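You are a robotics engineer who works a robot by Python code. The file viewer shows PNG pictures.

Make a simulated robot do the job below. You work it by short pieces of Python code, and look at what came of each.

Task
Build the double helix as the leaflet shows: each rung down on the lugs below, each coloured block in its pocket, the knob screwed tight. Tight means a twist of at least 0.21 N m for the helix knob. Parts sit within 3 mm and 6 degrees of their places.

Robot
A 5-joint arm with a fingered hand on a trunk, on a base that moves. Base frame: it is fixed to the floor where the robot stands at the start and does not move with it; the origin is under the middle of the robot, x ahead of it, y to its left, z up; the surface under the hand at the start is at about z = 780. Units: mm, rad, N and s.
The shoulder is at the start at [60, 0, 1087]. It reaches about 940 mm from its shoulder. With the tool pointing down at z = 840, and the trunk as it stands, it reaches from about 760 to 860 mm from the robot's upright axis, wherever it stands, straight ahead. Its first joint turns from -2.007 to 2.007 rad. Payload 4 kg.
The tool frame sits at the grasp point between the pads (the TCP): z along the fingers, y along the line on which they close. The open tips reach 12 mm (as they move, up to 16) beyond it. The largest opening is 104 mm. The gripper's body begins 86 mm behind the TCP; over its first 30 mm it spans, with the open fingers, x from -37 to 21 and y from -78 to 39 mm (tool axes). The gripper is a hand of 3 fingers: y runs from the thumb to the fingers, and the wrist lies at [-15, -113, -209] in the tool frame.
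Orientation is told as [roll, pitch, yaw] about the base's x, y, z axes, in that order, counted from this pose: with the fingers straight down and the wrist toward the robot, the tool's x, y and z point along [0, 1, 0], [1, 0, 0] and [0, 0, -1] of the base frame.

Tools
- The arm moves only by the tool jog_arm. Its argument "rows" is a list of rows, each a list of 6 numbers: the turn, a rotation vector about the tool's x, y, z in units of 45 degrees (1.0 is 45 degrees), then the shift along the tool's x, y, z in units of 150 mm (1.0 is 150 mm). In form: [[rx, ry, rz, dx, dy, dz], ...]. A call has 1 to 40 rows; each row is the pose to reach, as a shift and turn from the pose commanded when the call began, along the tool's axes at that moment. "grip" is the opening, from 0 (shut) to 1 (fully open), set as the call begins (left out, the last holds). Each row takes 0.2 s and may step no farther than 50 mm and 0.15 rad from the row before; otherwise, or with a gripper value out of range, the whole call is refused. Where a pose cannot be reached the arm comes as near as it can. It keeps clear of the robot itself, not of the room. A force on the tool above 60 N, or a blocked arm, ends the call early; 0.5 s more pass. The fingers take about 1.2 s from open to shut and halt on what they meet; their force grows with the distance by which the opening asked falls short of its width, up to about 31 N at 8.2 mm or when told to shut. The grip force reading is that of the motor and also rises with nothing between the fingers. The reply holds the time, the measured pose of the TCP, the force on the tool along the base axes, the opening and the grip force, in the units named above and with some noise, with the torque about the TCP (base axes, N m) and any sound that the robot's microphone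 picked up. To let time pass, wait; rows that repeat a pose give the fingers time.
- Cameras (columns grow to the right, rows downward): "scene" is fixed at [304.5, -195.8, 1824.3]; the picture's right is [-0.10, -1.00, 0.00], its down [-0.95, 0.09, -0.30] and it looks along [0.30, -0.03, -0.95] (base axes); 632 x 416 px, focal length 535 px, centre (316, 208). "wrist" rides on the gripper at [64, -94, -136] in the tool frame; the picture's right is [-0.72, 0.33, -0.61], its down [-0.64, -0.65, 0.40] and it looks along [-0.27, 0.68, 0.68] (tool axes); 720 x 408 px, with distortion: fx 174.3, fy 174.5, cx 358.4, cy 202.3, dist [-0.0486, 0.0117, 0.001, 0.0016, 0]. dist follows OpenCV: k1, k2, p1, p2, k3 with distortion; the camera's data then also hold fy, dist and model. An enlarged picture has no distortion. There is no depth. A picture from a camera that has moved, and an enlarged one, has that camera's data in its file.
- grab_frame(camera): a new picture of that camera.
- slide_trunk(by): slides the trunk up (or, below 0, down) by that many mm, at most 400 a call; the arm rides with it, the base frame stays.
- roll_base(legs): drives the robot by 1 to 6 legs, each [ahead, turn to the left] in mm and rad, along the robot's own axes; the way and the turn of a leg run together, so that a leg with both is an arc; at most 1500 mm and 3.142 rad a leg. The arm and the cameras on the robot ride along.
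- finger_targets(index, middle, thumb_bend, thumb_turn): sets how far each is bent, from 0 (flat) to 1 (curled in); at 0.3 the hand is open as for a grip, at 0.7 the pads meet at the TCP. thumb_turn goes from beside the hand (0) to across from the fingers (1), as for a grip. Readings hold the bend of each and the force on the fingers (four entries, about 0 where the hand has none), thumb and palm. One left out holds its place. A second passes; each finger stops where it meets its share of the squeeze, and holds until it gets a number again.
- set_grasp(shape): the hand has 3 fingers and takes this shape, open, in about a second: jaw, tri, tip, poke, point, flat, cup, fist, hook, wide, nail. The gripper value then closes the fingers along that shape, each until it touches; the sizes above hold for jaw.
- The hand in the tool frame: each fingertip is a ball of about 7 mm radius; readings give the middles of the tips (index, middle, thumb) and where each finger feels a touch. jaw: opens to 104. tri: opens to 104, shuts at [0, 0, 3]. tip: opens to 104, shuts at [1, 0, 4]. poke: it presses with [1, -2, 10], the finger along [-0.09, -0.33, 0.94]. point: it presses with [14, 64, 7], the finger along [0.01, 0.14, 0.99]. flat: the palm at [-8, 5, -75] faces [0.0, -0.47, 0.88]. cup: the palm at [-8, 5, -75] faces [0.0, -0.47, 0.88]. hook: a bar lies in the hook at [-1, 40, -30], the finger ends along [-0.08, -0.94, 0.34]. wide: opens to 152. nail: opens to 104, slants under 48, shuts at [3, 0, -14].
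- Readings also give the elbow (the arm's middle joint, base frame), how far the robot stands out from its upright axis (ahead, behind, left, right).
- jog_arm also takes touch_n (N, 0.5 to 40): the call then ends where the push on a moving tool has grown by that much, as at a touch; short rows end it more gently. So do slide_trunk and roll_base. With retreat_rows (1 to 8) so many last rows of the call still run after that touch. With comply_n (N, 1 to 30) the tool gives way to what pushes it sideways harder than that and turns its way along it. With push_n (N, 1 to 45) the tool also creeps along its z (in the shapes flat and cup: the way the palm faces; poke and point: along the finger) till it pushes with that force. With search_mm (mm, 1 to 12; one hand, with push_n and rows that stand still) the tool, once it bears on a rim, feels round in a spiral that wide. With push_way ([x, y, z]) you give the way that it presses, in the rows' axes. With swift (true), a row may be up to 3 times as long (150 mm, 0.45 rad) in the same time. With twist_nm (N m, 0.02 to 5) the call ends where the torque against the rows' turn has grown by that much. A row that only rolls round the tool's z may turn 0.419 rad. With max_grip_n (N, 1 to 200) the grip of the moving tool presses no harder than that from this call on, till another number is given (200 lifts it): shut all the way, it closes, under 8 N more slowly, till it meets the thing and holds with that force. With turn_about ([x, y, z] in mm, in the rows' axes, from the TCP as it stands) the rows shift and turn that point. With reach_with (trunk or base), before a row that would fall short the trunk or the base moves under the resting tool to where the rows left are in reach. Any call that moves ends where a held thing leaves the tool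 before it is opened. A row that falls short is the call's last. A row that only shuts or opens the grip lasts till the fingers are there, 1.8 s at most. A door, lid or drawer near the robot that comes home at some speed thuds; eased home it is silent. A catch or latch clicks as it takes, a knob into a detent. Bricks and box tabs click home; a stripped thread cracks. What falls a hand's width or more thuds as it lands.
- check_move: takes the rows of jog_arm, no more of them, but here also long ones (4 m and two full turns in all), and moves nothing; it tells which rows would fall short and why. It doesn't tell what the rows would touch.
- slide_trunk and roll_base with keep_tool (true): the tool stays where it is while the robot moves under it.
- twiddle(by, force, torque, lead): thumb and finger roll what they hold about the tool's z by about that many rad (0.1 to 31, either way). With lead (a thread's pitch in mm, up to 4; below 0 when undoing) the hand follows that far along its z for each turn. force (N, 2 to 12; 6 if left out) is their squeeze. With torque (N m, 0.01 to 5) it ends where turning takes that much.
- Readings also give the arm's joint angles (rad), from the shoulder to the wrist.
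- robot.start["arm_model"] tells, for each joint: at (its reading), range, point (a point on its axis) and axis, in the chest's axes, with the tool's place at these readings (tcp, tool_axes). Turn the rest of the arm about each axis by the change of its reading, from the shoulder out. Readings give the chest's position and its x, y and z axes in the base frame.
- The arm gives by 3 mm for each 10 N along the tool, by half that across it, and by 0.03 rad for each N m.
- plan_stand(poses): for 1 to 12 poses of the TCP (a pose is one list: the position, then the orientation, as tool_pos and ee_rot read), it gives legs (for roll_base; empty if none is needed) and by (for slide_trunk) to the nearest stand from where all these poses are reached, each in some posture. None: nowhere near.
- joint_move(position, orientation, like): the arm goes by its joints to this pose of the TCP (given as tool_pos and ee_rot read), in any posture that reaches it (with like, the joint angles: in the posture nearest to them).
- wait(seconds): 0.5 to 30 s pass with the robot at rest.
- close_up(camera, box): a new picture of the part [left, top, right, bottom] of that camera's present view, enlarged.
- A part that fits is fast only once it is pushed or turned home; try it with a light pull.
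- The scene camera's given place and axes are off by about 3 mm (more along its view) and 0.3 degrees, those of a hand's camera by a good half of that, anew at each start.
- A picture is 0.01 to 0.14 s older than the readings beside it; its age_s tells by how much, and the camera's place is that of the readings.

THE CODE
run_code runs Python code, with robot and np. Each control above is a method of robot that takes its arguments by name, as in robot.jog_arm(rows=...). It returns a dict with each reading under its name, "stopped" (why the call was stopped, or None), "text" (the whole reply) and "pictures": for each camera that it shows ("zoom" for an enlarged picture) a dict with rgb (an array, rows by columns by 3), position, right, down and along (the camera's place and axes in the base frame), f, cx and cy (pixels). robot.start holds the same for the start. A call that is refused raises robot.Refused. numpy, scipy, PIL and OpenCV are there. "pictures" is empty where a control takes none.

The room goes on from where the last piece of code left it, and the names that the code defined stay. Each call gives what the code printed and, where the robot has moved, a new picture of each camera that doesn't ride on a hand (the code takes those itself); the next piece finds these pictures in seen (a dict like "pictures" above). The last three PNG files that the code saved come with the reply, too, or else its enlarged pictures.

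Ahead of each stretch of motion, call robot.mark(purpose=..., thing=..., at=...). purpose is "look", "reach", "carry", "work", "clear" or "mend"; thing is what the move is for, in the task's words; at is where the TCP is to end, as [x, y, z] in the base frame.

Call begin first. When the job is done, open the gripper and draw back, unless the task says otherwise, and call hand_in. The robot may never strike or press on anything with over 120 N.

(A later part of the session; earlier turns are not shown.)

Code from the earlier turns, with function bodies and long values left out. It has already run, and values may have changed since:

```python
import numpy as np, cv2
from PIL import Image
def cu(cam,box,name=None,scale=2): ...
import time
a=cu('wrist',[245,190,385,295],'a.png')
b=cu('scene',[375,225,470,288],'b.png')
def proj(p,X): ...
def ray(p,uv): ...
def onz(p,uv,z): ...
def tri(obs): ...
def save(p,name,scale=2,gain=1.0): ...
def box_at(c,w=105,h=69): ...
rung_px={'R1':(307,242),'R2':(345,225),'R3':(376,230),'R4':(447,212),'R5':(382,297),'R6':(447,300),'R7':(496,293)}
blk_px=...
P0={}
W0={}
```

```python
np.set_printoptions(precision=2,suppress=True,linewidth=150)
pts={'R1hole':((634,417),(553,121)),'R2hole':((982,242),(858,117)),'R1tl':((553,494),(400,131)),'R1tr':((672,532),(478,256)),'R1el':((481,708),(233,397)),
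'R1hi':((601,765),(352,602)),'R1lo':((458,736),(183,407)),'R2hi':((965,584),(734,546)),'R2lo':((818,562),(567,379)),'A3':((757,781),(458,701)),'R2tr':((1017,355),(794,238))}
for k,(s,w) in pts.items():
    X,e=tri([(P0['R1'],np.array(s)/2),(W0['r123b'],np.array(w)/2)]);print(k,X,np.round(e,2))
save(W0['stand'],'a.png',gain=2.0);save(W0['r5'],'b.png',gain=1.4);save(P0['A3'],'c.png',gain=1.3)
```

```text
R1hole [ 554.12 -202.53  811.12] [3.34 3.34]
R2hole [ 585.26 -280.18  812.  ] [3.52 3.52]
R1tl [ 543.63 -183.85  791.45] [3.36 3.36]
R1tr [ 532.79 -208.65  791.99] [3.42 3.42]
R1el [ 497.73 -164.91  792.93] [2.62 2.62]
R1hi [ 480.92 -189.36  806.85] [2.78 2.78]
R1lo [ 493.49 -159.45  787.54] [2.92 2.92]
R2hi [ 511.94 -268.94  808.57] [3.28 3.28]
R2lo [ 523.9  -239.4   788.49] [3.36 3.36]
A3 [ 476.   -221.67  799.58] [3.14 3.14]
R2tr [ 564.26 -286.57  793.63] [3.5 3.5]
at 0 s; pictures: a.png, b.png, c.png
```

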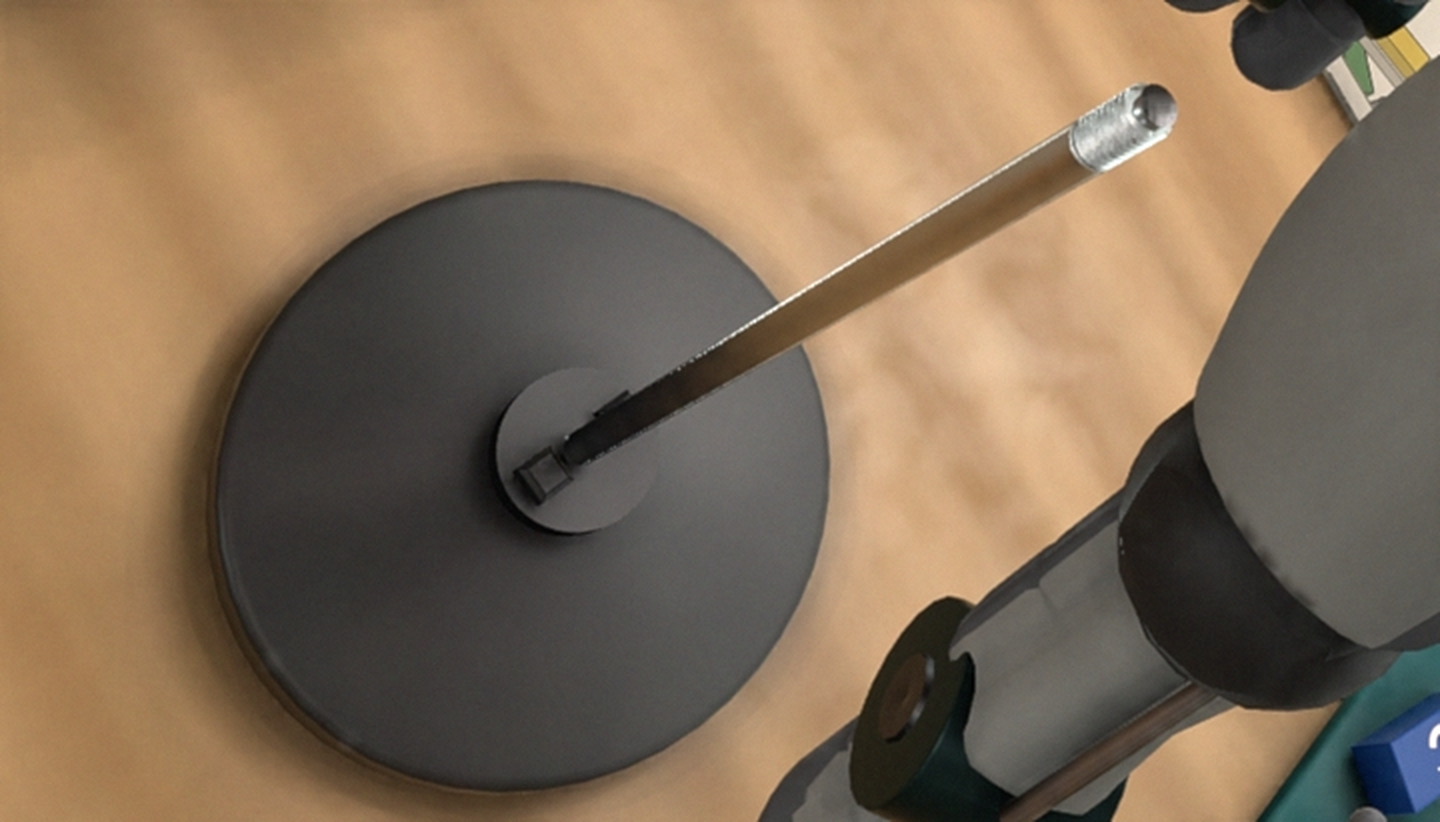

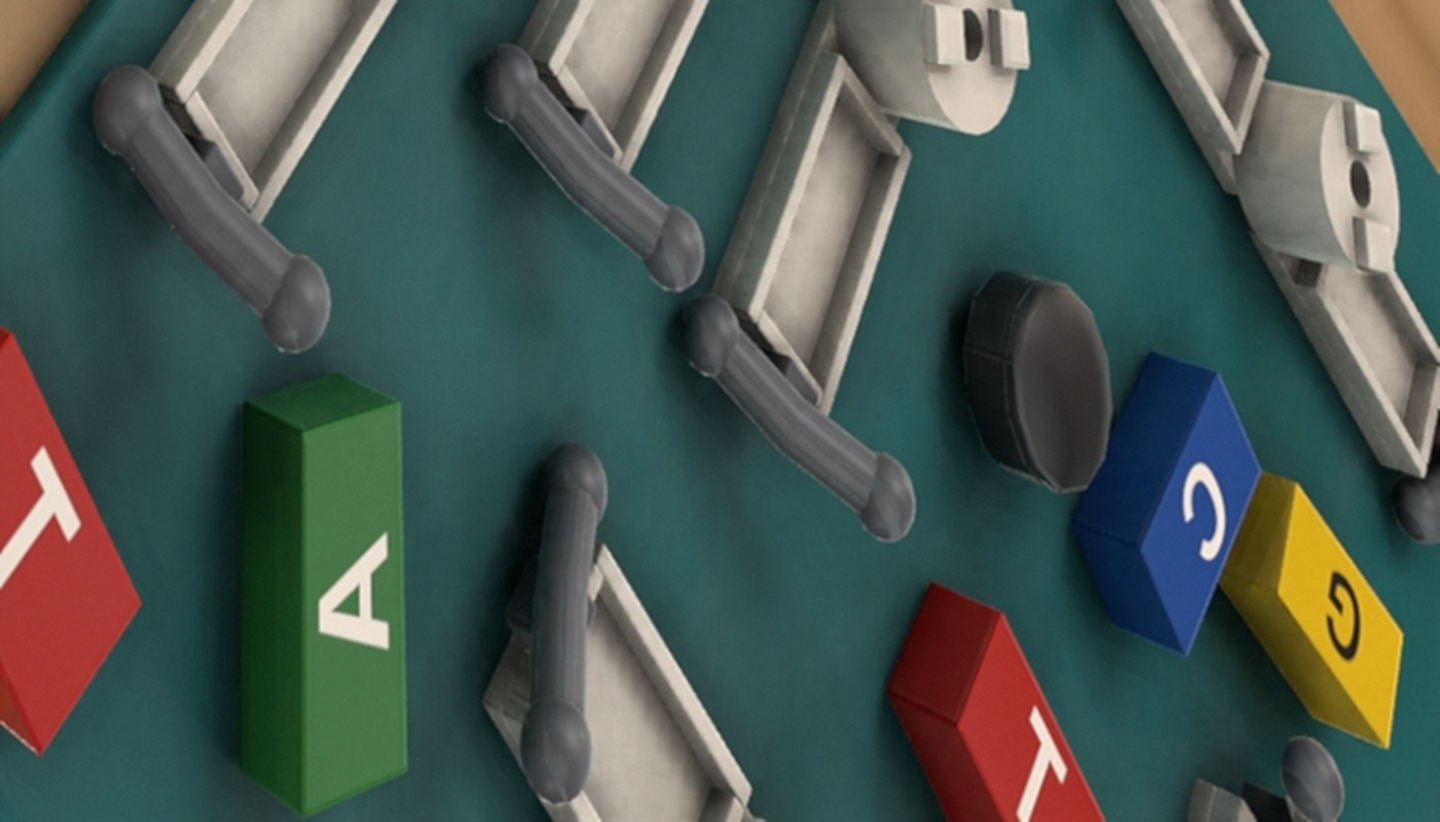

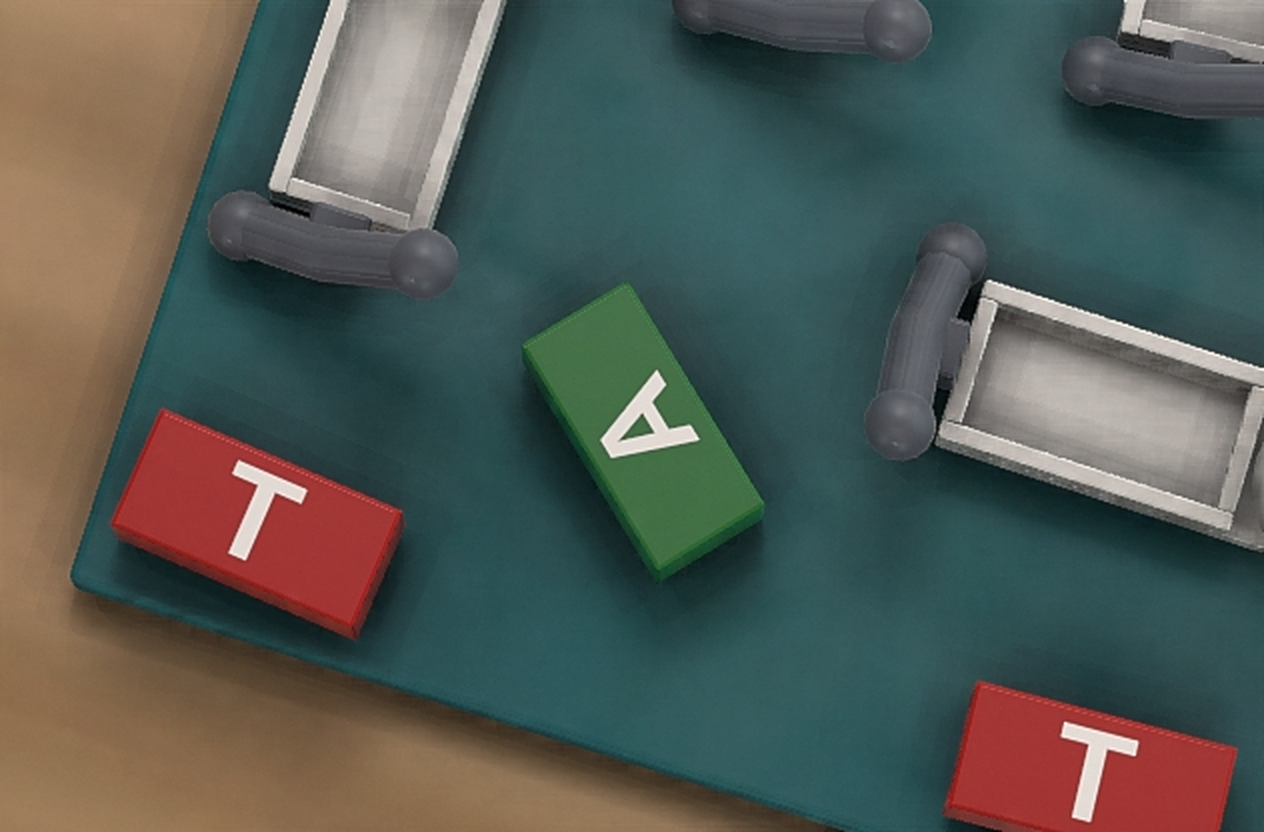

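```python
src=r'''
import numpy as np, cv2
from scipy import ndimage as ndi
from scipy.optimize import least_squares
from scipy.spatial.transform import Rotation as Rot
from PIL import Image
def Rz(a): c,s=np.cos(a),np.sin(a); return np.array([[c,-s,0],[s,c,0],[0,0,1.]])
def Rx(a): c,s=np.cos(a),np.sin(a); return np.array([[1.,0,0],[0,c,-s],[0,s,c]])
def Ry(a): c,s=np.cos(a),np.sin(a); return np.array([[c,0,s],[0,1.,0],[-s,0,c]])
def seg(a,b,n,m=0.08):
    a=np.array(a,float);b=np.array(b,float);t=np.linspace(m,1-m,n)[:,None]
    d=(b-a)/np.linalg.norm(b-a)
    return a+(b-a)*t,np.tile(d,(n,1))
def circ(r,z,n,c=(0,0)):
    a=np.arange(n)*2*np.pi/n
    return np.stack([c[0]+r*np.cos(a),c[1]+r*np.sin(a),np.full(n,z)],1),np.stack([-np.sin(a),np.cos(a),0*a],1)
def sph(c,r,cam,n=16):
    c=np.array(c,float);v=cam-c;D=np.linalg.norm(v);v=v/D
    e1=np.cross(v,[0.3,0.5,0.81]);e1/=np.linalg.norm(e1);e2=np.cross(v,e1)
    a=np.arange(n)*2*np.pi/n;rr=r*np.sqrt(1-(r/D)**2)
    return c+v*r*r/D+rr*(np.cos(a)[:,None]*e1+np.sin(a)[:,None]*e2),-np.sin(a)[:,None]*e1+np.cos(a)[:,None]*e2
def cylsil(r,z0,z1,cam,n):
    d=np.hypot(cam[0],cam[1]);a0=np.arctan2(cam[1],cam[0]);da=np.arccos(min(r/d,0.99));o=[]
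    for s in(1,-1):
        x,y=r*np.cos(a0+s*da),r*np.sin(a0+s*da);o.append(seg((x,y,z0),(x,y,z1),n))
    return o
def hit_box(P,cam,lo,hi,eps=0.25):
    d=cam-P;lo=np.array(lo)+eps;hi=np.array(hi)-eps
    with np.errstate(divide='ignore',invalid='ignore'):
        t0=(lo-P)/d;t1=(hi-P)/d
    a=np.minimum(t0,t1).max(1);b=np.maximum(t0,t1).min(1)
    return (b>np.maximum(a,0))&(a<1)
def hit_cyl(P,cam,r,z0,z1,eps=0.25):
    d=cam-P;r=r-eps
    A=d[:,0]**2+d[:,1]**2+1e-12;B=P[:,0]*d[:,0]+P[:,1]*d[:,1];C=P[:,0]**2+P[:,1]**2-r*r
    q=B*B-A*C;ok=q>0;q=np.sqrt(np.maximum(q,0))
    ta=(z0+eps-P[:,2])/(d[:,2]+1e-12);tb=(z1-eps-P[:,2])/(d[:,2]+1e-12)
    a=np.maximum((-B-q)/A,np.minimum(ta,tb));b=np.minimum((-B+q)/A,np.maximum(ta,tb))
    return ok&(b>np.maximum(a,0))&(a<1)
def hit_caps(P,cam,a,b,r):
    a=np.array(a,float);b=np.array(b,float);n=max(2,int(np.linalg.norm(b-a)/r*2)+1);out=np.zeros(len(P),bool)
    d=cam-P;L=np.linalg.norm(d,axis=1);d=d/L[:,None]
    for t in np.linspace(0,1,n):
        c=a+(b-a)*t;s=np.clip(((c-P)*d).sum(1),0,L)
        out|=np.linalg.norm(P+d*s[:,None]-c,axis=1)<r
    return out
def cat(L): return np.concatenate([l[0] for l in L]),np.concatenate([l[1] for l in L])
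def m_block(S,cam):
    l,w,h=S['bl']/2,S['bw']/2,S['bh'];L=[]
    for z in(h,0):
        for s in(1,-1):
            L.append(seg((-l,s*w,z),(l,s*w,z),14));L.append(seg((s*l,-w,z),(s*l,w,z),9,0.12))
    for s in(1,-1):
        for t in(1,-1): L.append(seg((s*l,t*w,0),(s*l,t*w,h),5,0.2))
    return cat(L)
def o_block(S,P,cam): return hit_box(P,cam,(-S['bl']/2,-S['bw']/2,0),(S['bl']/2,S['bw']/2,S['bh']),0.05)
def balls(S):
    return [np.array([s*S['br']*np.cos(S['ba']),s*t*S['br']*np.sin(S['ba']),S['bz1'] if t>0 else S['bz0']]) for s in(1,-1) for t in(1,-1)]
def m_rung(S,cam):
    L=[circ(S['hr'],S['hh'],40),circ(S['ho'],S['hh'],16)]
    L+=cylsil(S['hr'],S['th']+2,S['hh'],cam,5)
    w=S['tw']/2;wi=S['pw']/2;z=S['th']
    for s in(1,-1):
        for t in(1,-1):
            L.append(seg((s*S['t0'],t*w,z),(s*S['t1'],t*w,z),12))
            L.append(seg((s*S['p0'],t*wi,z),(s*S['p1'],t*wi,z),12))
            L.append(seg((s*S['t0'],t*w,0),(s*S['t1'],t*w,0),8))
        for x in(S['t0'],S['t1'],S['p0'],S['p1']): L.append(seg((s*x,-wi,z),(s*x,wi,z),7))
    for b in balls(S): L.append(sph(b,S['bR'],cam))
    return cat(L)
def o_rung(S,P,cam):
    o=hit_cyl(P,cam,S['hr'],0,S['hh'],0.1)
    w=S['tw']/2
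    o|=hit_box(P,cam,(-S['t1'],-w,0),(S['t1'],w,S['pz']),0.05)
    for s in(1,-1):
        o|=hit_box(P,cam,(min(s*S['t0'],s*S['t1']),-w,0),(max(s*S['t0'],s*S['t1']),w,S['th']),0.05)
    B=balls(S)
    for i in(0,2):
        m=(B[i]+B[i+1])/2;m[0]=np.sign(m[0])*S['br']
        o|=hit_caps(P,cam,B[i],m,5.2)|hit_caps(P,cam,m,B[i+1],5.2)
    Q=Rz(np.radians(126)).T;Pl=P@Q.T;cl=Q@cam
    for s in(1,-1): o|=hit_box(Pl,cl,(min(s*5.5,s*16.5),-5.5,S['hh']-1),(max(s*5.5,s*16.5),5.5,S['hh']+4.5),0)
    return o
def m_stand(S,cam):
    L=[circ(S['sr'],S['sh'],60),circ(S['cr'],S['ch'],36)]
    L+=cylsil(S['rr'],S['ch']+6,S['rh']-18,cam,30)
    L.append(sph((0,0,S['rh']-S['rt']),S['rt'],cam,16))
    return cat(L)
def o_stand(S,P,cam):
    return hit_cyl(P,cam,S['rr'],0,S['rh']-S['rt'],0.15)|hit_cyl(P,cam,S['cr'],0,S['ch'],0.1)
def m_knob(S,cam):
    return cat([circ(S['kr'],S['kh'],36),circ(S['kr'],0,36)]+cylsil(S['kr'],0,S['kh'],cam,4))
def o_knob(S,P,cam): return hit_cyl(P,cam,S['kr'],0,S['kh'],0.1)
MOD={'block':(m_block,o_block),'rung':(m_rung,o_rung),'stand':(m_stand,o_stand),'knob':(m_knob,o_knob)}
def kind(n): return 'stand' if n=='stand' else 'knob' if n=='knob' else 'rung' if n[0]=='R' else 'block'
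def pose_R(q): return (Rot.from_rotvec([q[4],q[5],0]).as_matrix() if len(q)>4 else np.eye(3))@Rz(q[3])
def proj(p,X):
    X=np.atleast_2d(np.asarray(X,float))-p['position'];z=X@p['along']
    return np.stack([p['cx']+p['f']*(X@p['right'])/z,p['cy']+p['f']*(X@p['down'])/z],-1)
def model_w(n,q,S,p):
    R=pose_R(q);c=(p['position']-q[:3])@R
    P,T=MOD[kind(n)][0](S,c)
    return P@R.T+q[:3],T@R.T
def visible(X,objs,S,p,caps=()):
    v=np.ones(len(X),bool)
    for n,q in objs.items():
        R=pose_R(q);v&=~MOD[kind(n)][1](S,(X-q[:3])@R,(p['position']-q[:3])@R)
    for a,b,r in caps: v&=~hit_caps(X,p['position'],a,b,r)
    return v
def smooth(p):
    if '_s' not in p: p['_s']=np.stack([ndi.gaussian_filter(np.sqrt(p['rgb'][...,i].astype(np.float32)+6)*12,0.9) for i in range(3)],-1)
    return p['_s']
def match(p,n,objs,S,rng,caps=(),thr=2.0):
    X,T=model_w(n,objs[n],S,p)
    uv=proj(p,X);t=proj(p,X+T*0.1)-uv;tl=np.linalg.norm(t,axis=1);t/=tl[:,None]+1e-9;nr=np.stack([-t[:,1],t[:,0]],1)
    H,W=p['rgb'].shape[:2];dep=(X-p['position'])@p['along'];ppm=p['f']/np.maximum(dep,1)
    ok=visible(X,objs,S,p,caps)&(uv[:,0]>4)&(uv[:,0]<W-4)&(uv[:,1]>4)&(uv[:,1]<H-4)&(dep>10)&(tl>0.03*ppm)
    idx=np.where(ok)[0]
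    if len(idx)==0: return idx,np.zeros((0,2)),np.zeros((0,2)),np.zeros(0)
    rp=max(2.0,rng*np.median(ppm[idx]));s=np.arange(-rp-1,rp+1.01,0.25);I=smooth(p);G=0
    for o in(-1.5,0,1.5):
        c=uv[idx,None]+nr[idx,None]*s[None,:,None]+t[idx,None]*o-0.5
        G=G+np.stack([ndi.map_coordinates(I[...,k],[c[...,1],c[...,0]],order=1,mode='nearest') for k in range(3)],-1)/3
    g=np.linalg.norm(G[:,4:]-G[:,:-4],axis=-1);ss=s[2:-2]
    g=ndi.gaussian_filter1d(g,1.5,axis=1)
    pk=np.zeros_like(g,bool);pk[:,1:-1]=(g[:,1:-1]>=g[:,:-2])&(g[:,1:-1]>=g[:,2:])
    sc=np.where(pk,g*np.exp(-0.5*(ss/(0.7*rp))**2),0);j=sc.argmax(1);gm=g[np.arange(len(j)),j]*(sc.max(1)>0)
    k=gm>thr
    return idx[k],(uv[idx]+nr[idx]*ss[j][:,None])[k],nr[idx][k],np.minimum(1,gm[k]/8)/ppm[idx][k]
def resid(p,n,q,S,m):
    idx,uv,nr,w=m
    if len(idx)==0: return np.zeros(0)
    X,_=model_w(n,q,S,p)
    return ((proj(p,X[idx])-uv)*nr).sum(1)*w
def fit1(ps,n,objs,S,free=(0,1,3),rngs=(3,2,1.2,0.7,0.5),caps=(),prior=None):
    objs=dict(objs);q=np.array(objs[n],float);free=list(free);sc=np.array([1,1,1,.03,.03,.03])[free];q0=q.copy()
    for rng in rngs:
        objs[n]=q;M=[match(p,n,objs,S,rng,caps) for p in ps]
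        def f(x):
            qq=q.copy();qq[free]+=x*sc
            r=[resid(p,n,qq,S,m) for p,m in zip(ps,M)]
            r.append((qq-q0)[free]/sc*(0.01 if prior is None else prior))
            return np.concatenate(r)
        r=least_squares(f,np.zeros(len(free)),loss='cauchy',f_scale=max(0.12,rng*0.25));q=q.copy();q[free]+=r.x*sc
    return q,(len(r.fun),float(np.median(abs(r.fun))))
def draw(p,objs,S,name,names=None,scale=2,gain=1.2,caps=(),pts=None):
    im=np.clip(p['rgb'].astype(float)*gain,0,255).astype(np.uint8)
    im=cv2.resize(im,None,fx=scale,fy=scale,interpolation=cv2.INTER_CUBIC)
    for n in(names if names is not None else objs):
        X,_=model_w(n,np.array(objs[n],float),S,p);v=visible(X,objs,S,p,caps)&((X-p['position'])@p['along']>10)
        for u in proj(p,X[v])*scale-0.5:
            if abs(u).max()<5000: cv2.circle(im,(int(u[0]*16),int(u[1]*16)),22,(255,0,255),-1,cv2.LINE_AA,4)
    if pts is not None:
        for u in proj(p,pts)*scale-0.5:
            if abs(u).max()<5000: cv2.circle(im,(int(u[0]*16),int(u[1]*16)),40,(0,255,255),-1,cv2.LINE_AA,4)
    if name: Image.fromarray(im).save(name)
    return im
'''
open('vis.py','w').write(src);exec(src)
S=dict(bl=42,bw=20,bh=17,hr=16,hh=28,ho=4.3,tw=26.6,pw=21.8,th=9,pz=4,t0=17.5,t1=66,p0=20,p1=63.6,br=73,ba=0.225,bz0=6,bz1=24,bR=5.8,
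 sr=65,sh=8,cr=18,ch=14,rr=3.8,rh=220,rt=3.6,kr=16,kh=14)
ZM=783.
sc0=robot.start['pictures']['scene']
ang_img={'R1':74,'R2':76,'R3':82,'R4':-18,'R5':-16,'R6':81,'R7':56,'C1':60,'A1':-32,'C2':-12,'G1':0,'A2':-3,'C3':62,'G2':-10,'T1':-22,'A3':-60,'T2':-20,'T3':-10,'G3':-37,'C4':68,'G4':-66}
hub_px={'R1':(283,330),'R2':(413,264),'R3':(518,282),'R4':(757,225),'R5':(540,518),'R6':(757,529),'R7':(924,502)}
blk2={'C1':(338,147),'A1':(437,100),'C2':(549,127),'G1':(993,242),'A2':(989,321),'C3':(700,352),'G2':(787,350),'T1':(628,445),'A3':(334,503),'T2':(224,531),'T3':(462,604),'G3':(603,635),'C4':(805,695),'G4':(930,732),'knob':(614,350)}
pb=cu('scene',[265,145,555,390])
O={}
for n,c in {**hub_px,**blk2}.items():
    z=ZM+(28 if n[0]=='R' else 17)
    c=np.array(c)/2;X=onz(pb,c,z)[0];a=np.radians(ang_img.get(n,0))
    Y=onz(pb,c+10*np.array([np.cos(a),-np.sin(a)]),z)[0]
    O[n]=np.array([X[0],X[1],ZM,np.arctan2(*(Y-X)[1::-1])])
for n in O:
    O[n],e=fit1([P0[n]],n,O,S,free=(0,1) if n=='knob' else (0,1,3),rngs=(4,3,2,1.2,0.8));print(n,O[n][:3],round(np.degrees(O[n][3]),1),e)
draw(pb,O,S,'a.png');draw(P0['R4'],O,S,'b.png');draw(P0['C3'],O,S,'c.png');
```

```text
R1 [ 550.74 -202.69  783.  ] -23.1 (225, 0.23636547252538329)
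R2 [ 581.93 -280.76  783.  ] -21.9 (220, 0.21924085436917856)
R3 [ 565.84 -340.37  783.  ] -19.0 (221, 0.24525743448652224)
R4 [ 585.98 -483.41  783.  ] -116.5 (249, 0.27924899780759666)
R5 [ 430.11 -334.76  783.  ] -113.7 (237, 0.206658722927105)
R6 [ 412.23 -453.54  783.  ] -22.9 (230, 0.20587755255064283)
R7 [ 417.2  -548.47  783.  ] -42.9 (240, 0.17077537002950663)
C1 [ 662.36 -245.44  783.  ] -40.2 (85, 0.3637280564309742)
A1 [ 684.82 -308.2   783.  ] -129.9 (87, 0.06935473125281885)
C2 [ 662.6 -372.7  783. ] -113.5 (77, 0.12453474745232662)
G1 [ 565.06 -624.07  783.  ] -97.4 (87, 0.12353893725933408)
A2 [ 518.   -611.44  783.  ] -105.5 (87, 0.09153720275691705)
C3 [ 516.26 -440.55  783.  ] -36.0 (68, 0.045444846661477745)
G2 [ 512.6  -490.73  783.  ] -109.6 (87, 0.10701802909082836)
T1 [ 466.77 -391.61  783.  ] -119.9 (70, 0.045889492038829555)
A3 [ 449.95 -221.27  783.  ] -154.2 (71, 0.07089385351288487)
T2 [ 441.14 -158.43  783.  ] -118.7 (72, 0.21289556793273862)
T3 [ 387.85 -286.72  783.  ] -110.0 (72, 0.2317888069120759)
G3 [ 364.22 -362.32  783.  ] -133.3 (72, 0.14169338135587115)
C4 [ 322.11 -467.52  783.  ] -32.8 (72, 0.058228460818066395)
G4 [ 295.97 -531.49  783.  ] -166.9 (87, 0.09442167682825299)
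knob [ 523.55 -392.59  783.  ] -95.5 (50, 0.19323579679705571)
at 0 s; pictures: a.png, b.png, c.png
```

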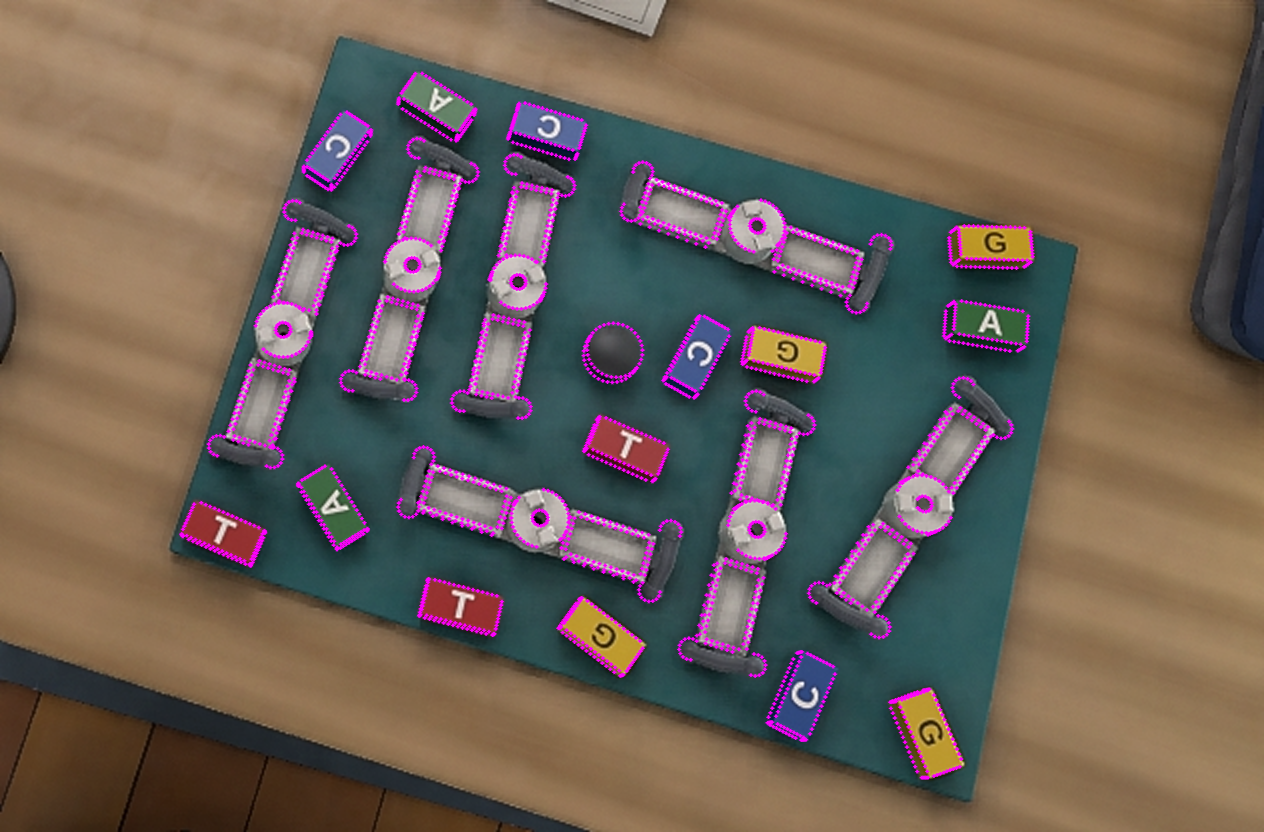

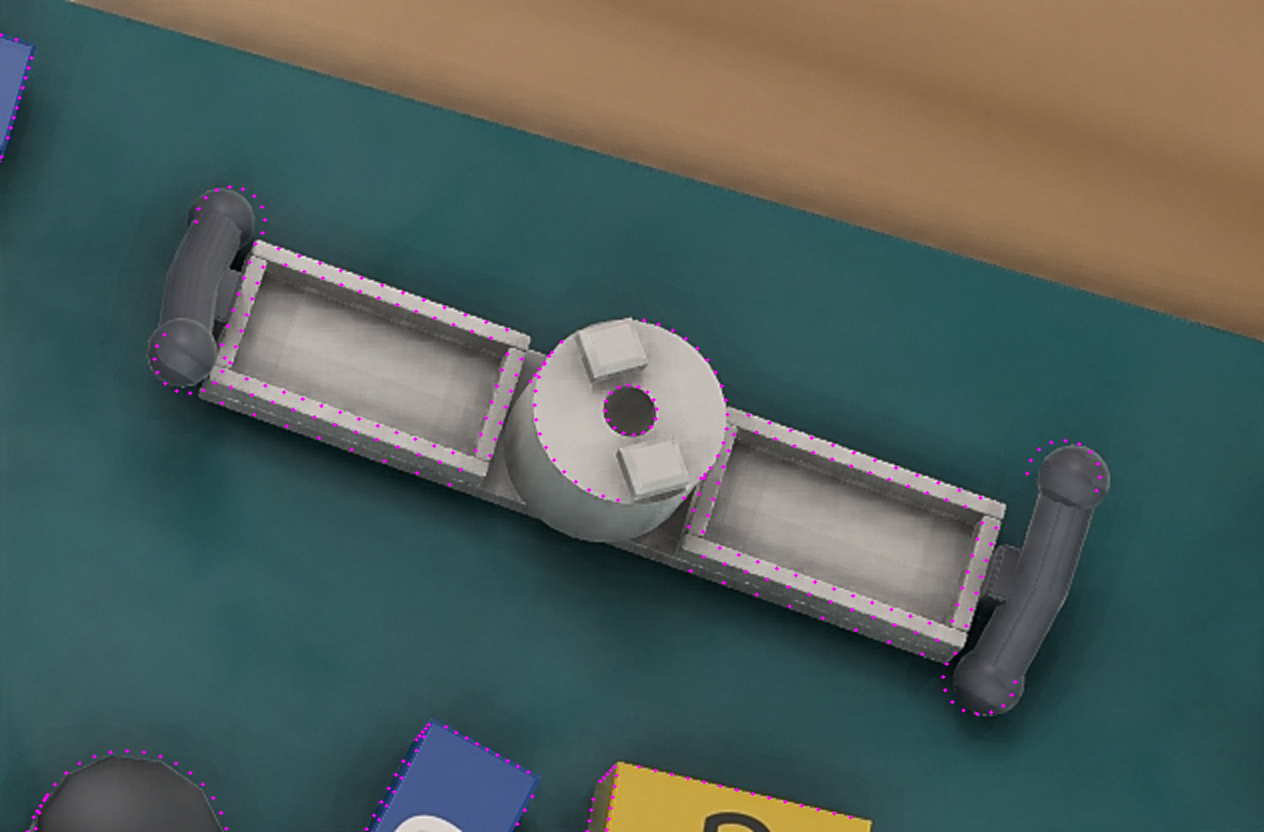

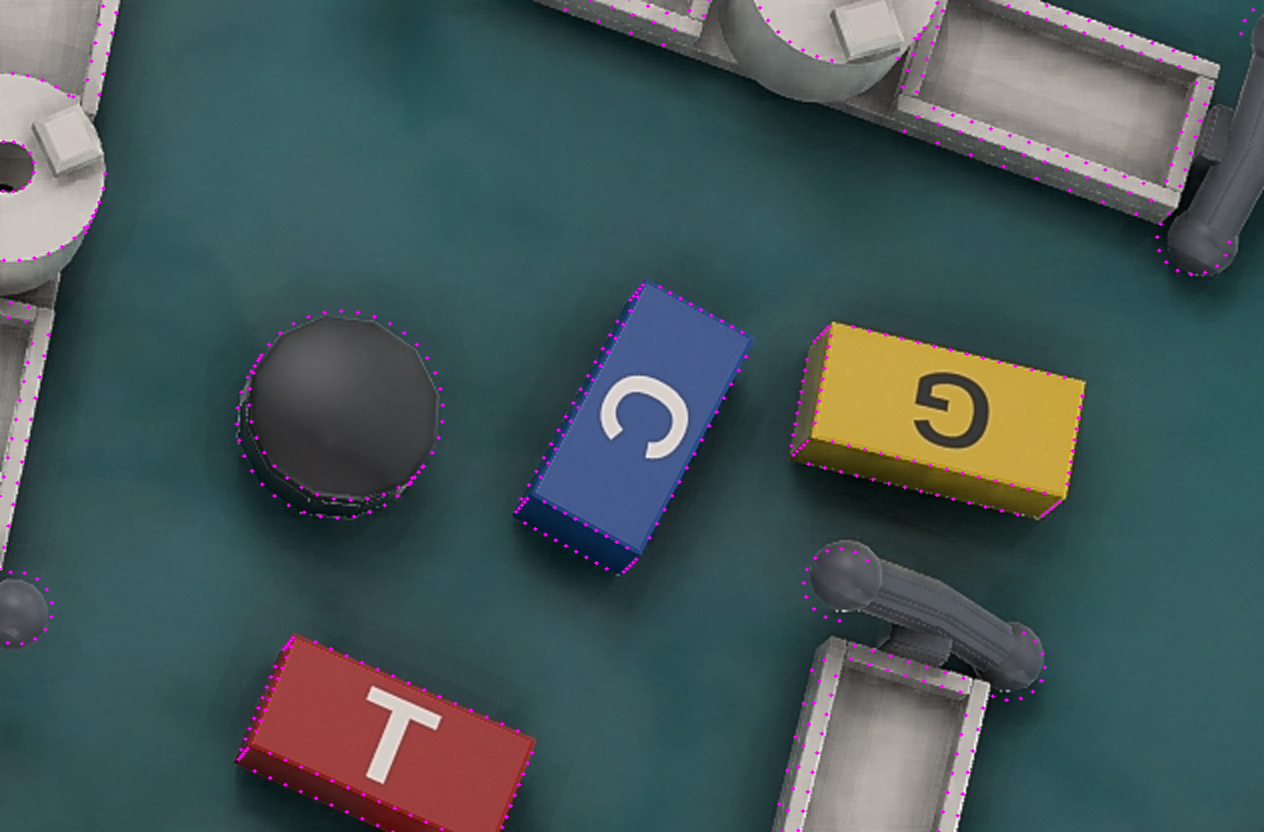

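```python
src2=r'''
def corr(p,C):
    """camera with corrections; p['cam'] scene/wrist, p['view'] id of robot pose, p['Rt'] tool rotation"""
    B=np.stack([p['right'],p['down'],p['along']],1);U,_,Vt=np.linalg.svd(B);B=U@Vt
    o=dict(p)
    if p['cam']=='scene':
        c=C['scene'];R=Rot.from_rotvec(c[:3]/1000).as_matrix();B=R@B;pos=p['position']+c[3:]
    else:
        c=C['wrist'];pos=p['position']+B@c[3:];B=B@Rot.from_rotvec(c[:3]/1000).as_matrix()
        v=C.get(p.get('view'))
        if v is not None: pos=pos+v[3:];B=Rot.from_rotvec(v[:3]/1000).as_matrix()@B
    o['position']=pos;o['right'],o['down'],o['along']=B.T
    if 'rgb' in p: smooth(p);o['_s']=p['_s']
    return o
def ba(obs,O,S,C,skeys,rngs,extra=None,zfree=True,sig=0.35,verbose=True,fixC=()):
    """obs: list of (picture, [names], occluder dict or None)"""
    O={k:np.array(v,float) for k,v in O.items()};S=dict(S);C={k:np.array(v,float) for k,v in C.items()}
    names=sorted({n for _,ns in obs for n in ns});views=sorted({p['view'] for p,_ in obs if p['cam']=='wrist'})
    for v in views: C.setdefault(v,np.zeros(6))
    par=[('C',k,i) for k in ['scene','wrist']+views if k not in fixC for i in range(6)]+[('S',k,0) for k in skeys]
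    par+=[('O',n,i) for n in names for i in((0,1,2) if n=='stand' else (0,1) if n=='knob' else (0,1,3))]+([('Z',0,0)] if zfree else [])
    def step(pp,d):
        t,k,i=pp
        if t=='C': C[k][i]+=d
        elif t=='S': S[k]+=d*(0.02 if k=='ba' else 1)
        elif t=='O': O[k][i]+=d*(0.03 if i==3 else 1)
        else:
            for n in O:
                if n!='stand': O[n][2]+=d
    for rng in rngs:
        M=[]
        for p,ns in obs:
            pc=corr(p,C);oc={k:O[k] for k in p.get('present',O) if k in O}
            for n in ns: M.append((p,n,match(pc,n,oc,S,rng,p.get('caps',()))))
        M=[m for m in M if len(m[2][0])>5]
        for it in range(2):
            H=np.zeros((len(par),)*2);g=np.zeros(len(par));rs=[]
            for p,n,m in M:
                pc=corr(p,C);r=resid(pc,n,O[n],S,m);rs.append(r)
                ids=[j for j,pp in enumerate(par) if (pp[0]=='C' and pp[1] in(p['cam'],p.get('view'))) or pp[0]=='S' or (pp[0]=='O' and pp[1]==n) or (pp[0]=='Z' and n!='stand')]
                J=[]
                for j in ids:
                    step(par[j],0.01);J.append((resid(corr(p,C) if par[j][0]=='C' else pc,n,O[n],S,m)-r)/0.01);step(par[j],-0.01)
                J=np.array(J).T;w=1/(1+(r/max(0.12,rng*0.25))**2)/sig**2
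                H[np.ix_(ids,ids)]+=J.T@(J*w[:,None]);g[ids]+=J.T@(w*r)
            for j,(t,k,i) in enumerate(par):
                if t=='C':
                    s={'scene':[4,4,4,3,3,4],'wrist':[2.2,2.2,2.2,1.5,1.5,2]}.get(k,[0.7,0.7,0.7,.25,.25,.25])[i];H[j,j]+=1/s**2;g[j]+=C[k][i]/s**2
                else: H[j,j]+=0.02
            if extra is not None:
                r=extra(O,S,C);J=[]
                for pp in par: step(pp,0.01);J.append((extra(O,S,C)-r)/0.01);step(pp,-0.01)
                J=np.array(J).T;H+=J.T@J;g+=J.T@r
            d=-np.linalg.solve(H,g)
            for pp,x in zip(par,d): step(pp,x)
        if verbose: print(rng,sum(map(len,rs)),round(float(np.median(abs(np.concatenate(rs)))),3),round(abs(d).max(),2))
    sd=np.sqrt(np.diag(np.linalg.inv(H)))
    return O,S,C,dict(zip(par,sd))
'''
open('vis2.py','w').write(src2);exec(src2)
for p in P0.values(): p['cam']='scene'
pb['cam']='scene'
for p in W0.values(): p['cam']='wrist';p['view']='v0'
# init camera corrections from hand-picked points
man=[((P0['R1'],np.array(s)/2),(W0['r123b'],np.array(w)/2)) for s,w in pts.values()]
man+=[((P0['stand'],np.array([589,393])/2),(W0['stand'],np.array([577,450])/2)),((P0['stand'],np.array([567,445])/2),(W0['stand'],np.array([545,474])/2)),
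      ((P0['R4'],np.array([630,411])/2),(W0['r5'],np.array([1360,184])/2))]
def strip(p): return {k:v for k,v in p.items() if k not in('rgb','_s')}
def f(x):
    C={'scene':x[:6],'wrist':x[6:]};r=[]
    for (p,u),(w,v) in man:
        a=corr(strip(p),C);b=corr(strip(w),C);d1=ray(a,u)[0];d2=ray(b,v)[0];n=np.cross(d1,d2);n/=np.linalg.norm(n)
        r.append((a['position']-b['position'])@n/0.5)
    return np.r_[r,x/np.array([4,4,4,3,3,4,2.2,2.2,2.2,1.5,1.5,2])]
r=least_squares(f,np.zeros(12));C={'scene':r.x[:6],'wrist':r.x[6:]};print(C,r.fun[:14])
for (p,u),(w,v) in man: print(tri([(corr(strip(p),C),u),(corr(strip(w),C),v)])[0])
```

```text
{'scene': array([ 1.66, -3.65,  1.05,  1.74,  0.96,  1.33]), 'wrist': array([-0.61, -0.03,  0.2 , -0.08,  0.51, -0.19])} [ 0.11  0.19  0.35  0.73 -1.51 -0.61 -0.23  0.41  0.54  0.7   0.34 -0.6   0.36 -0.69]
[ 555.62 -199.65  815.5 ]
[ 586.84 -277.31  815.47]
[ 545.11 -180.89  796.53]
[ 534.38 -205.55  796.9 ]
[ 499.44 -161.75  798.91]
[ 482.82 -186.07  812.32]
[ 495.22 -156.28  793.77]
[ 513.76 -265.63  812.8 ]
[ 525.6  -236.15  793.23]
[ 477.99 -218.25  804.76]
[ 565.89 -283.48  797.51]
[596.76  24.69 802.64]
[587.25  27.97 806.08]
[ 591.05 -479.96  813.94]
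at 0 s; pictures: none, as the robot has not moved
```

```python
ZM=787.
pbc=corr(pb,C)
for n in list(O):
    uv=proj(pb,O[n][:3]+[0,0,20])[0];X=onz(pbc,uv,ZM+20)[0];O[n][:3]=[X[0],X[1],ZM]
S.update(br=74.3,ba=0.21,bR=5.6,bl=41.5,kr=15.5)
X,_=tri([(corr(strip(P0['stand']),C),np.array([589,393])/2),(corr(strip(W0['stand']),C),np.array([577,450])/2)])
O['stand']=np.array([X[0],X[1],X[2]-16,0]);S.update(ch=16,sh=10)
# rod top
w=corr(W0['stand'],C);d=ray(w,np.array([1147,113])/2)[0];t=((X-w['position'])[:2]@d[:2])/(d[:2]@d[:2]);top=w['position']+d*t;print('rod top centre',top,X)
S['rh']=top[2]+3.6-O['stand'][2]
obs=[(P0[n],[n]) for n in P0]
obs+=[(W0['r123'],['R1','R2','R3','C1','A1','C2']),(W0['r123b'],['R1','R2','R3','knob','C3']),(W0['r5'],['A3','T1','C3','G2','knob']),(W0['r4'],['R4','G1']),(W0['stand'],['stand'])]
ex=lambda O,S,C: np.array([(O['stand'][2]-780)/3,(O['R1'][2]-O['stand'][2]-3)/1.0])
t0=time.time()
O1,S1,C1,sd=ba(obs,O,S,C,[k for k in S if k not in('pz',)],(3,2,1.5,1,0.7,0.5),extra=ex)
print(time.time()-t0);print({k:round(v,2) for k,v in S1.items()});print(C1);print(O1['stand'],O1['R1'])
draw(corr(W0['r123b'],C1),O1,S1,'a.png',gain=1.4);draw(corr(W0['stand'],C1),O1,S1,'b.png',gain=2);draw(corr(P0['R4'],C1),O1,S1,'c.png');
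```

```text
rod top centre [ 596.3    23.69 1013.92] [596.76  24.69 802.64]
3 5117 0.169 0.5
2 5126 0.092 0.43
1.5 5120 0.09 0.12
1 5080 0.081 0.12
0.7 5051 0.096 0.11
0.5 5044 0.087 0.07
10.919013261795044
{'bl': np.float64(42.15), 'bw': np.float64(20.06), 'bh': np.float64(17.31), 'hr': np.float64(16.07), 'hh': np.float64(27.57), 'ho': np.float64(4.24), 'tw': np.float64(26.97), 'pw': np.float64(21.0), 'th': np.float64(10.23), 'pz': 4, 't0': np.float64(17.26), 't1': np.float64(66.17), 'p0': np.float64(20.27), 'p1': np.float64(63.1), 'br': np.float64(74.33), 'ba': np.float64(0.21), 'bz0': np.float64(6.07), 'bz1': np.float64(25.3), 'bR': np.float64(5.78), 'sr': np.float64(67.87), 'sh': np.float64(7.17), 'cr': np.float64(18.06), 'ch': np.float64(20.54), 'rr': np.float64(3.83), 'rh': np.float64(234.14), 'rt': np.float64(2.82), 'kr': np.float64(15.39), 'kh': np.float64(16.84)}
{'scene': array([ 2.96, -3.96,  1.15,  0.86, -1.15,  2.39]), 'wrist': array([-2.8 ,  0.62, -1.99, -0.99,  0.41,  0.92]), 'v0': array([-0.27,  0.22, -0.06, -0.01,  0.01, -0.03])}
[596.34  24.04 783.14   0.  ] [ 555.52 -200.51  786.49   -0.4 ]
at 0 s; pictures: a.png, b.png, c.png
```

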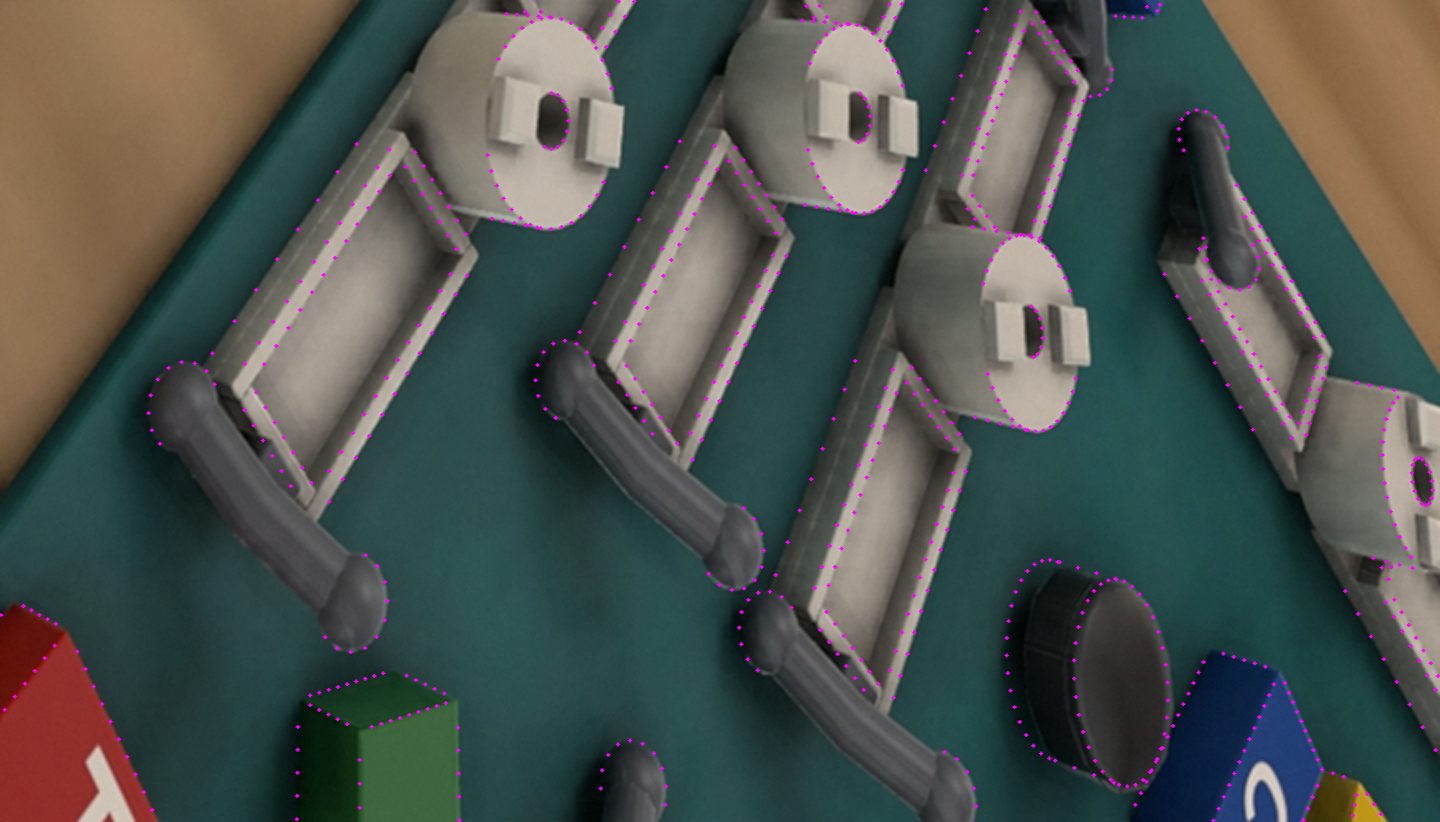

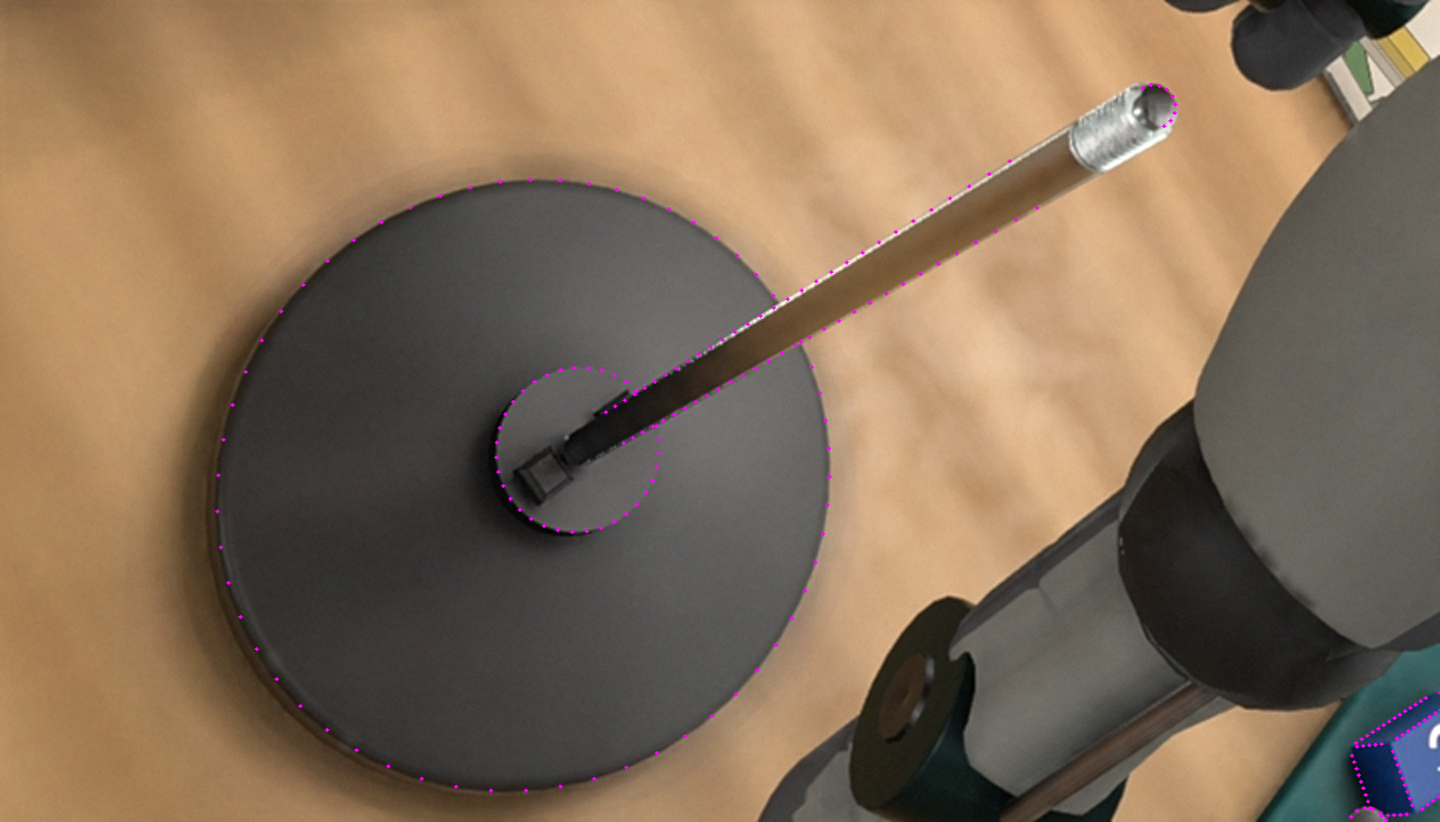

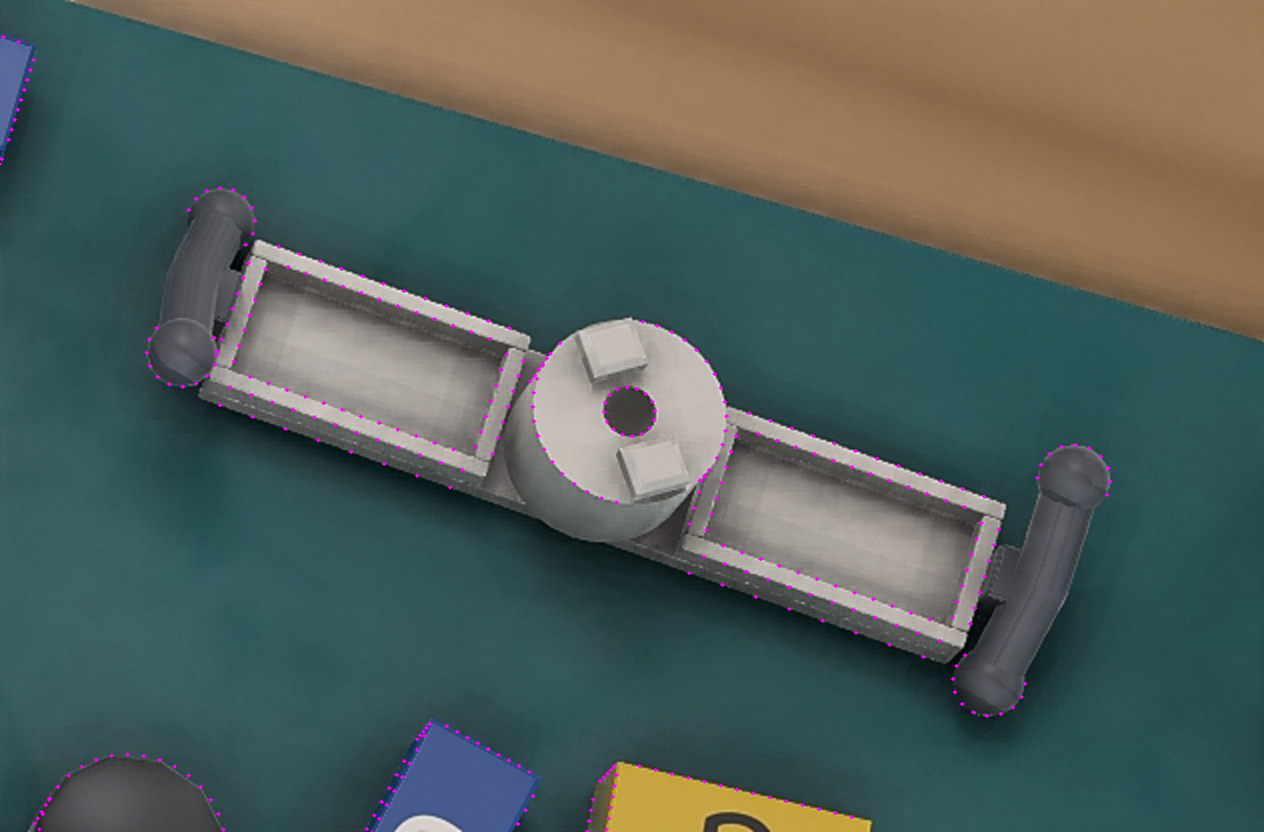

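```python
O,S,C=O1,S1,C1
sc0['cam']='scene';s0=corr(sc0,C)
ZT=O['stand'][2]
e1=cu('scene',[140,290,300,395],'a.png');e2=cu('scene',[380,340,496,416],'b.png');e1['cam']=e2['cam']='scene'
R0=np.array([[0,1,0],[1,0,0],[0,0,-1.]]).T
def Rtool(rpy): return Rz(rpy[2])@Ry(rpy[1])@Rx(rpy[0])@R0
def rpy_of(R): return Rot.from_matrix(R@R0.T).as_euler('xyz')
w=robot.grab_frame(camera='wrist')['pictures']['wrist']
def projw(p,X):
    X=X-p['position'];z=X@p['along'];x=X@p['right']/z;y=X@p['down']/z;k1,k2,p1,p2,k3=p['dist'];r2=x*x+y*y
    d=1+k1*r2+k2*r2*r2
    u=p['cx']+p['f']*(x*d+2*p1*x*y+p2*(r2+2*x*x));v=p['cy']+p['fy']*(y*d+p1*(r2+2*y*y)+2*p2*x*y)
    u[z<=1]=-1;return np.stack([u,v],-1)
def topview(p,z,x0,x1,y0,y1,mm=2):
    xs=np.arange(x1,x0,-mm);ys=np.arange(y1,y0,-mm);Y,X=np.meshgrid(ys,xs);P=np.stack([X,Y,0*X+z],-1).reshape(-1,3).astype(float)
    uv=(projw(p,P) if 'dist' in p else proj(p,P)).reshape(len(xs),len(ys),2).astype(np.float32)-0.5
    return cv2.remap(p['rgb'],uv[...,0],uv[...,1],cv2.INTER_LINEAR)
a=topview(s0,ZT,0,1200,-1000,600);b=topview(w,ZT,0,1200,-1000,600)
im=np.where(a.sum(2,keepdims=True)>0,a,b);im=np.ascontiguousarray(np.hstack([im,b]))
Image.fromarray(im).save('c.png')
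```

```text
at 0 s; pictures: a.png, b.png, c.png
```

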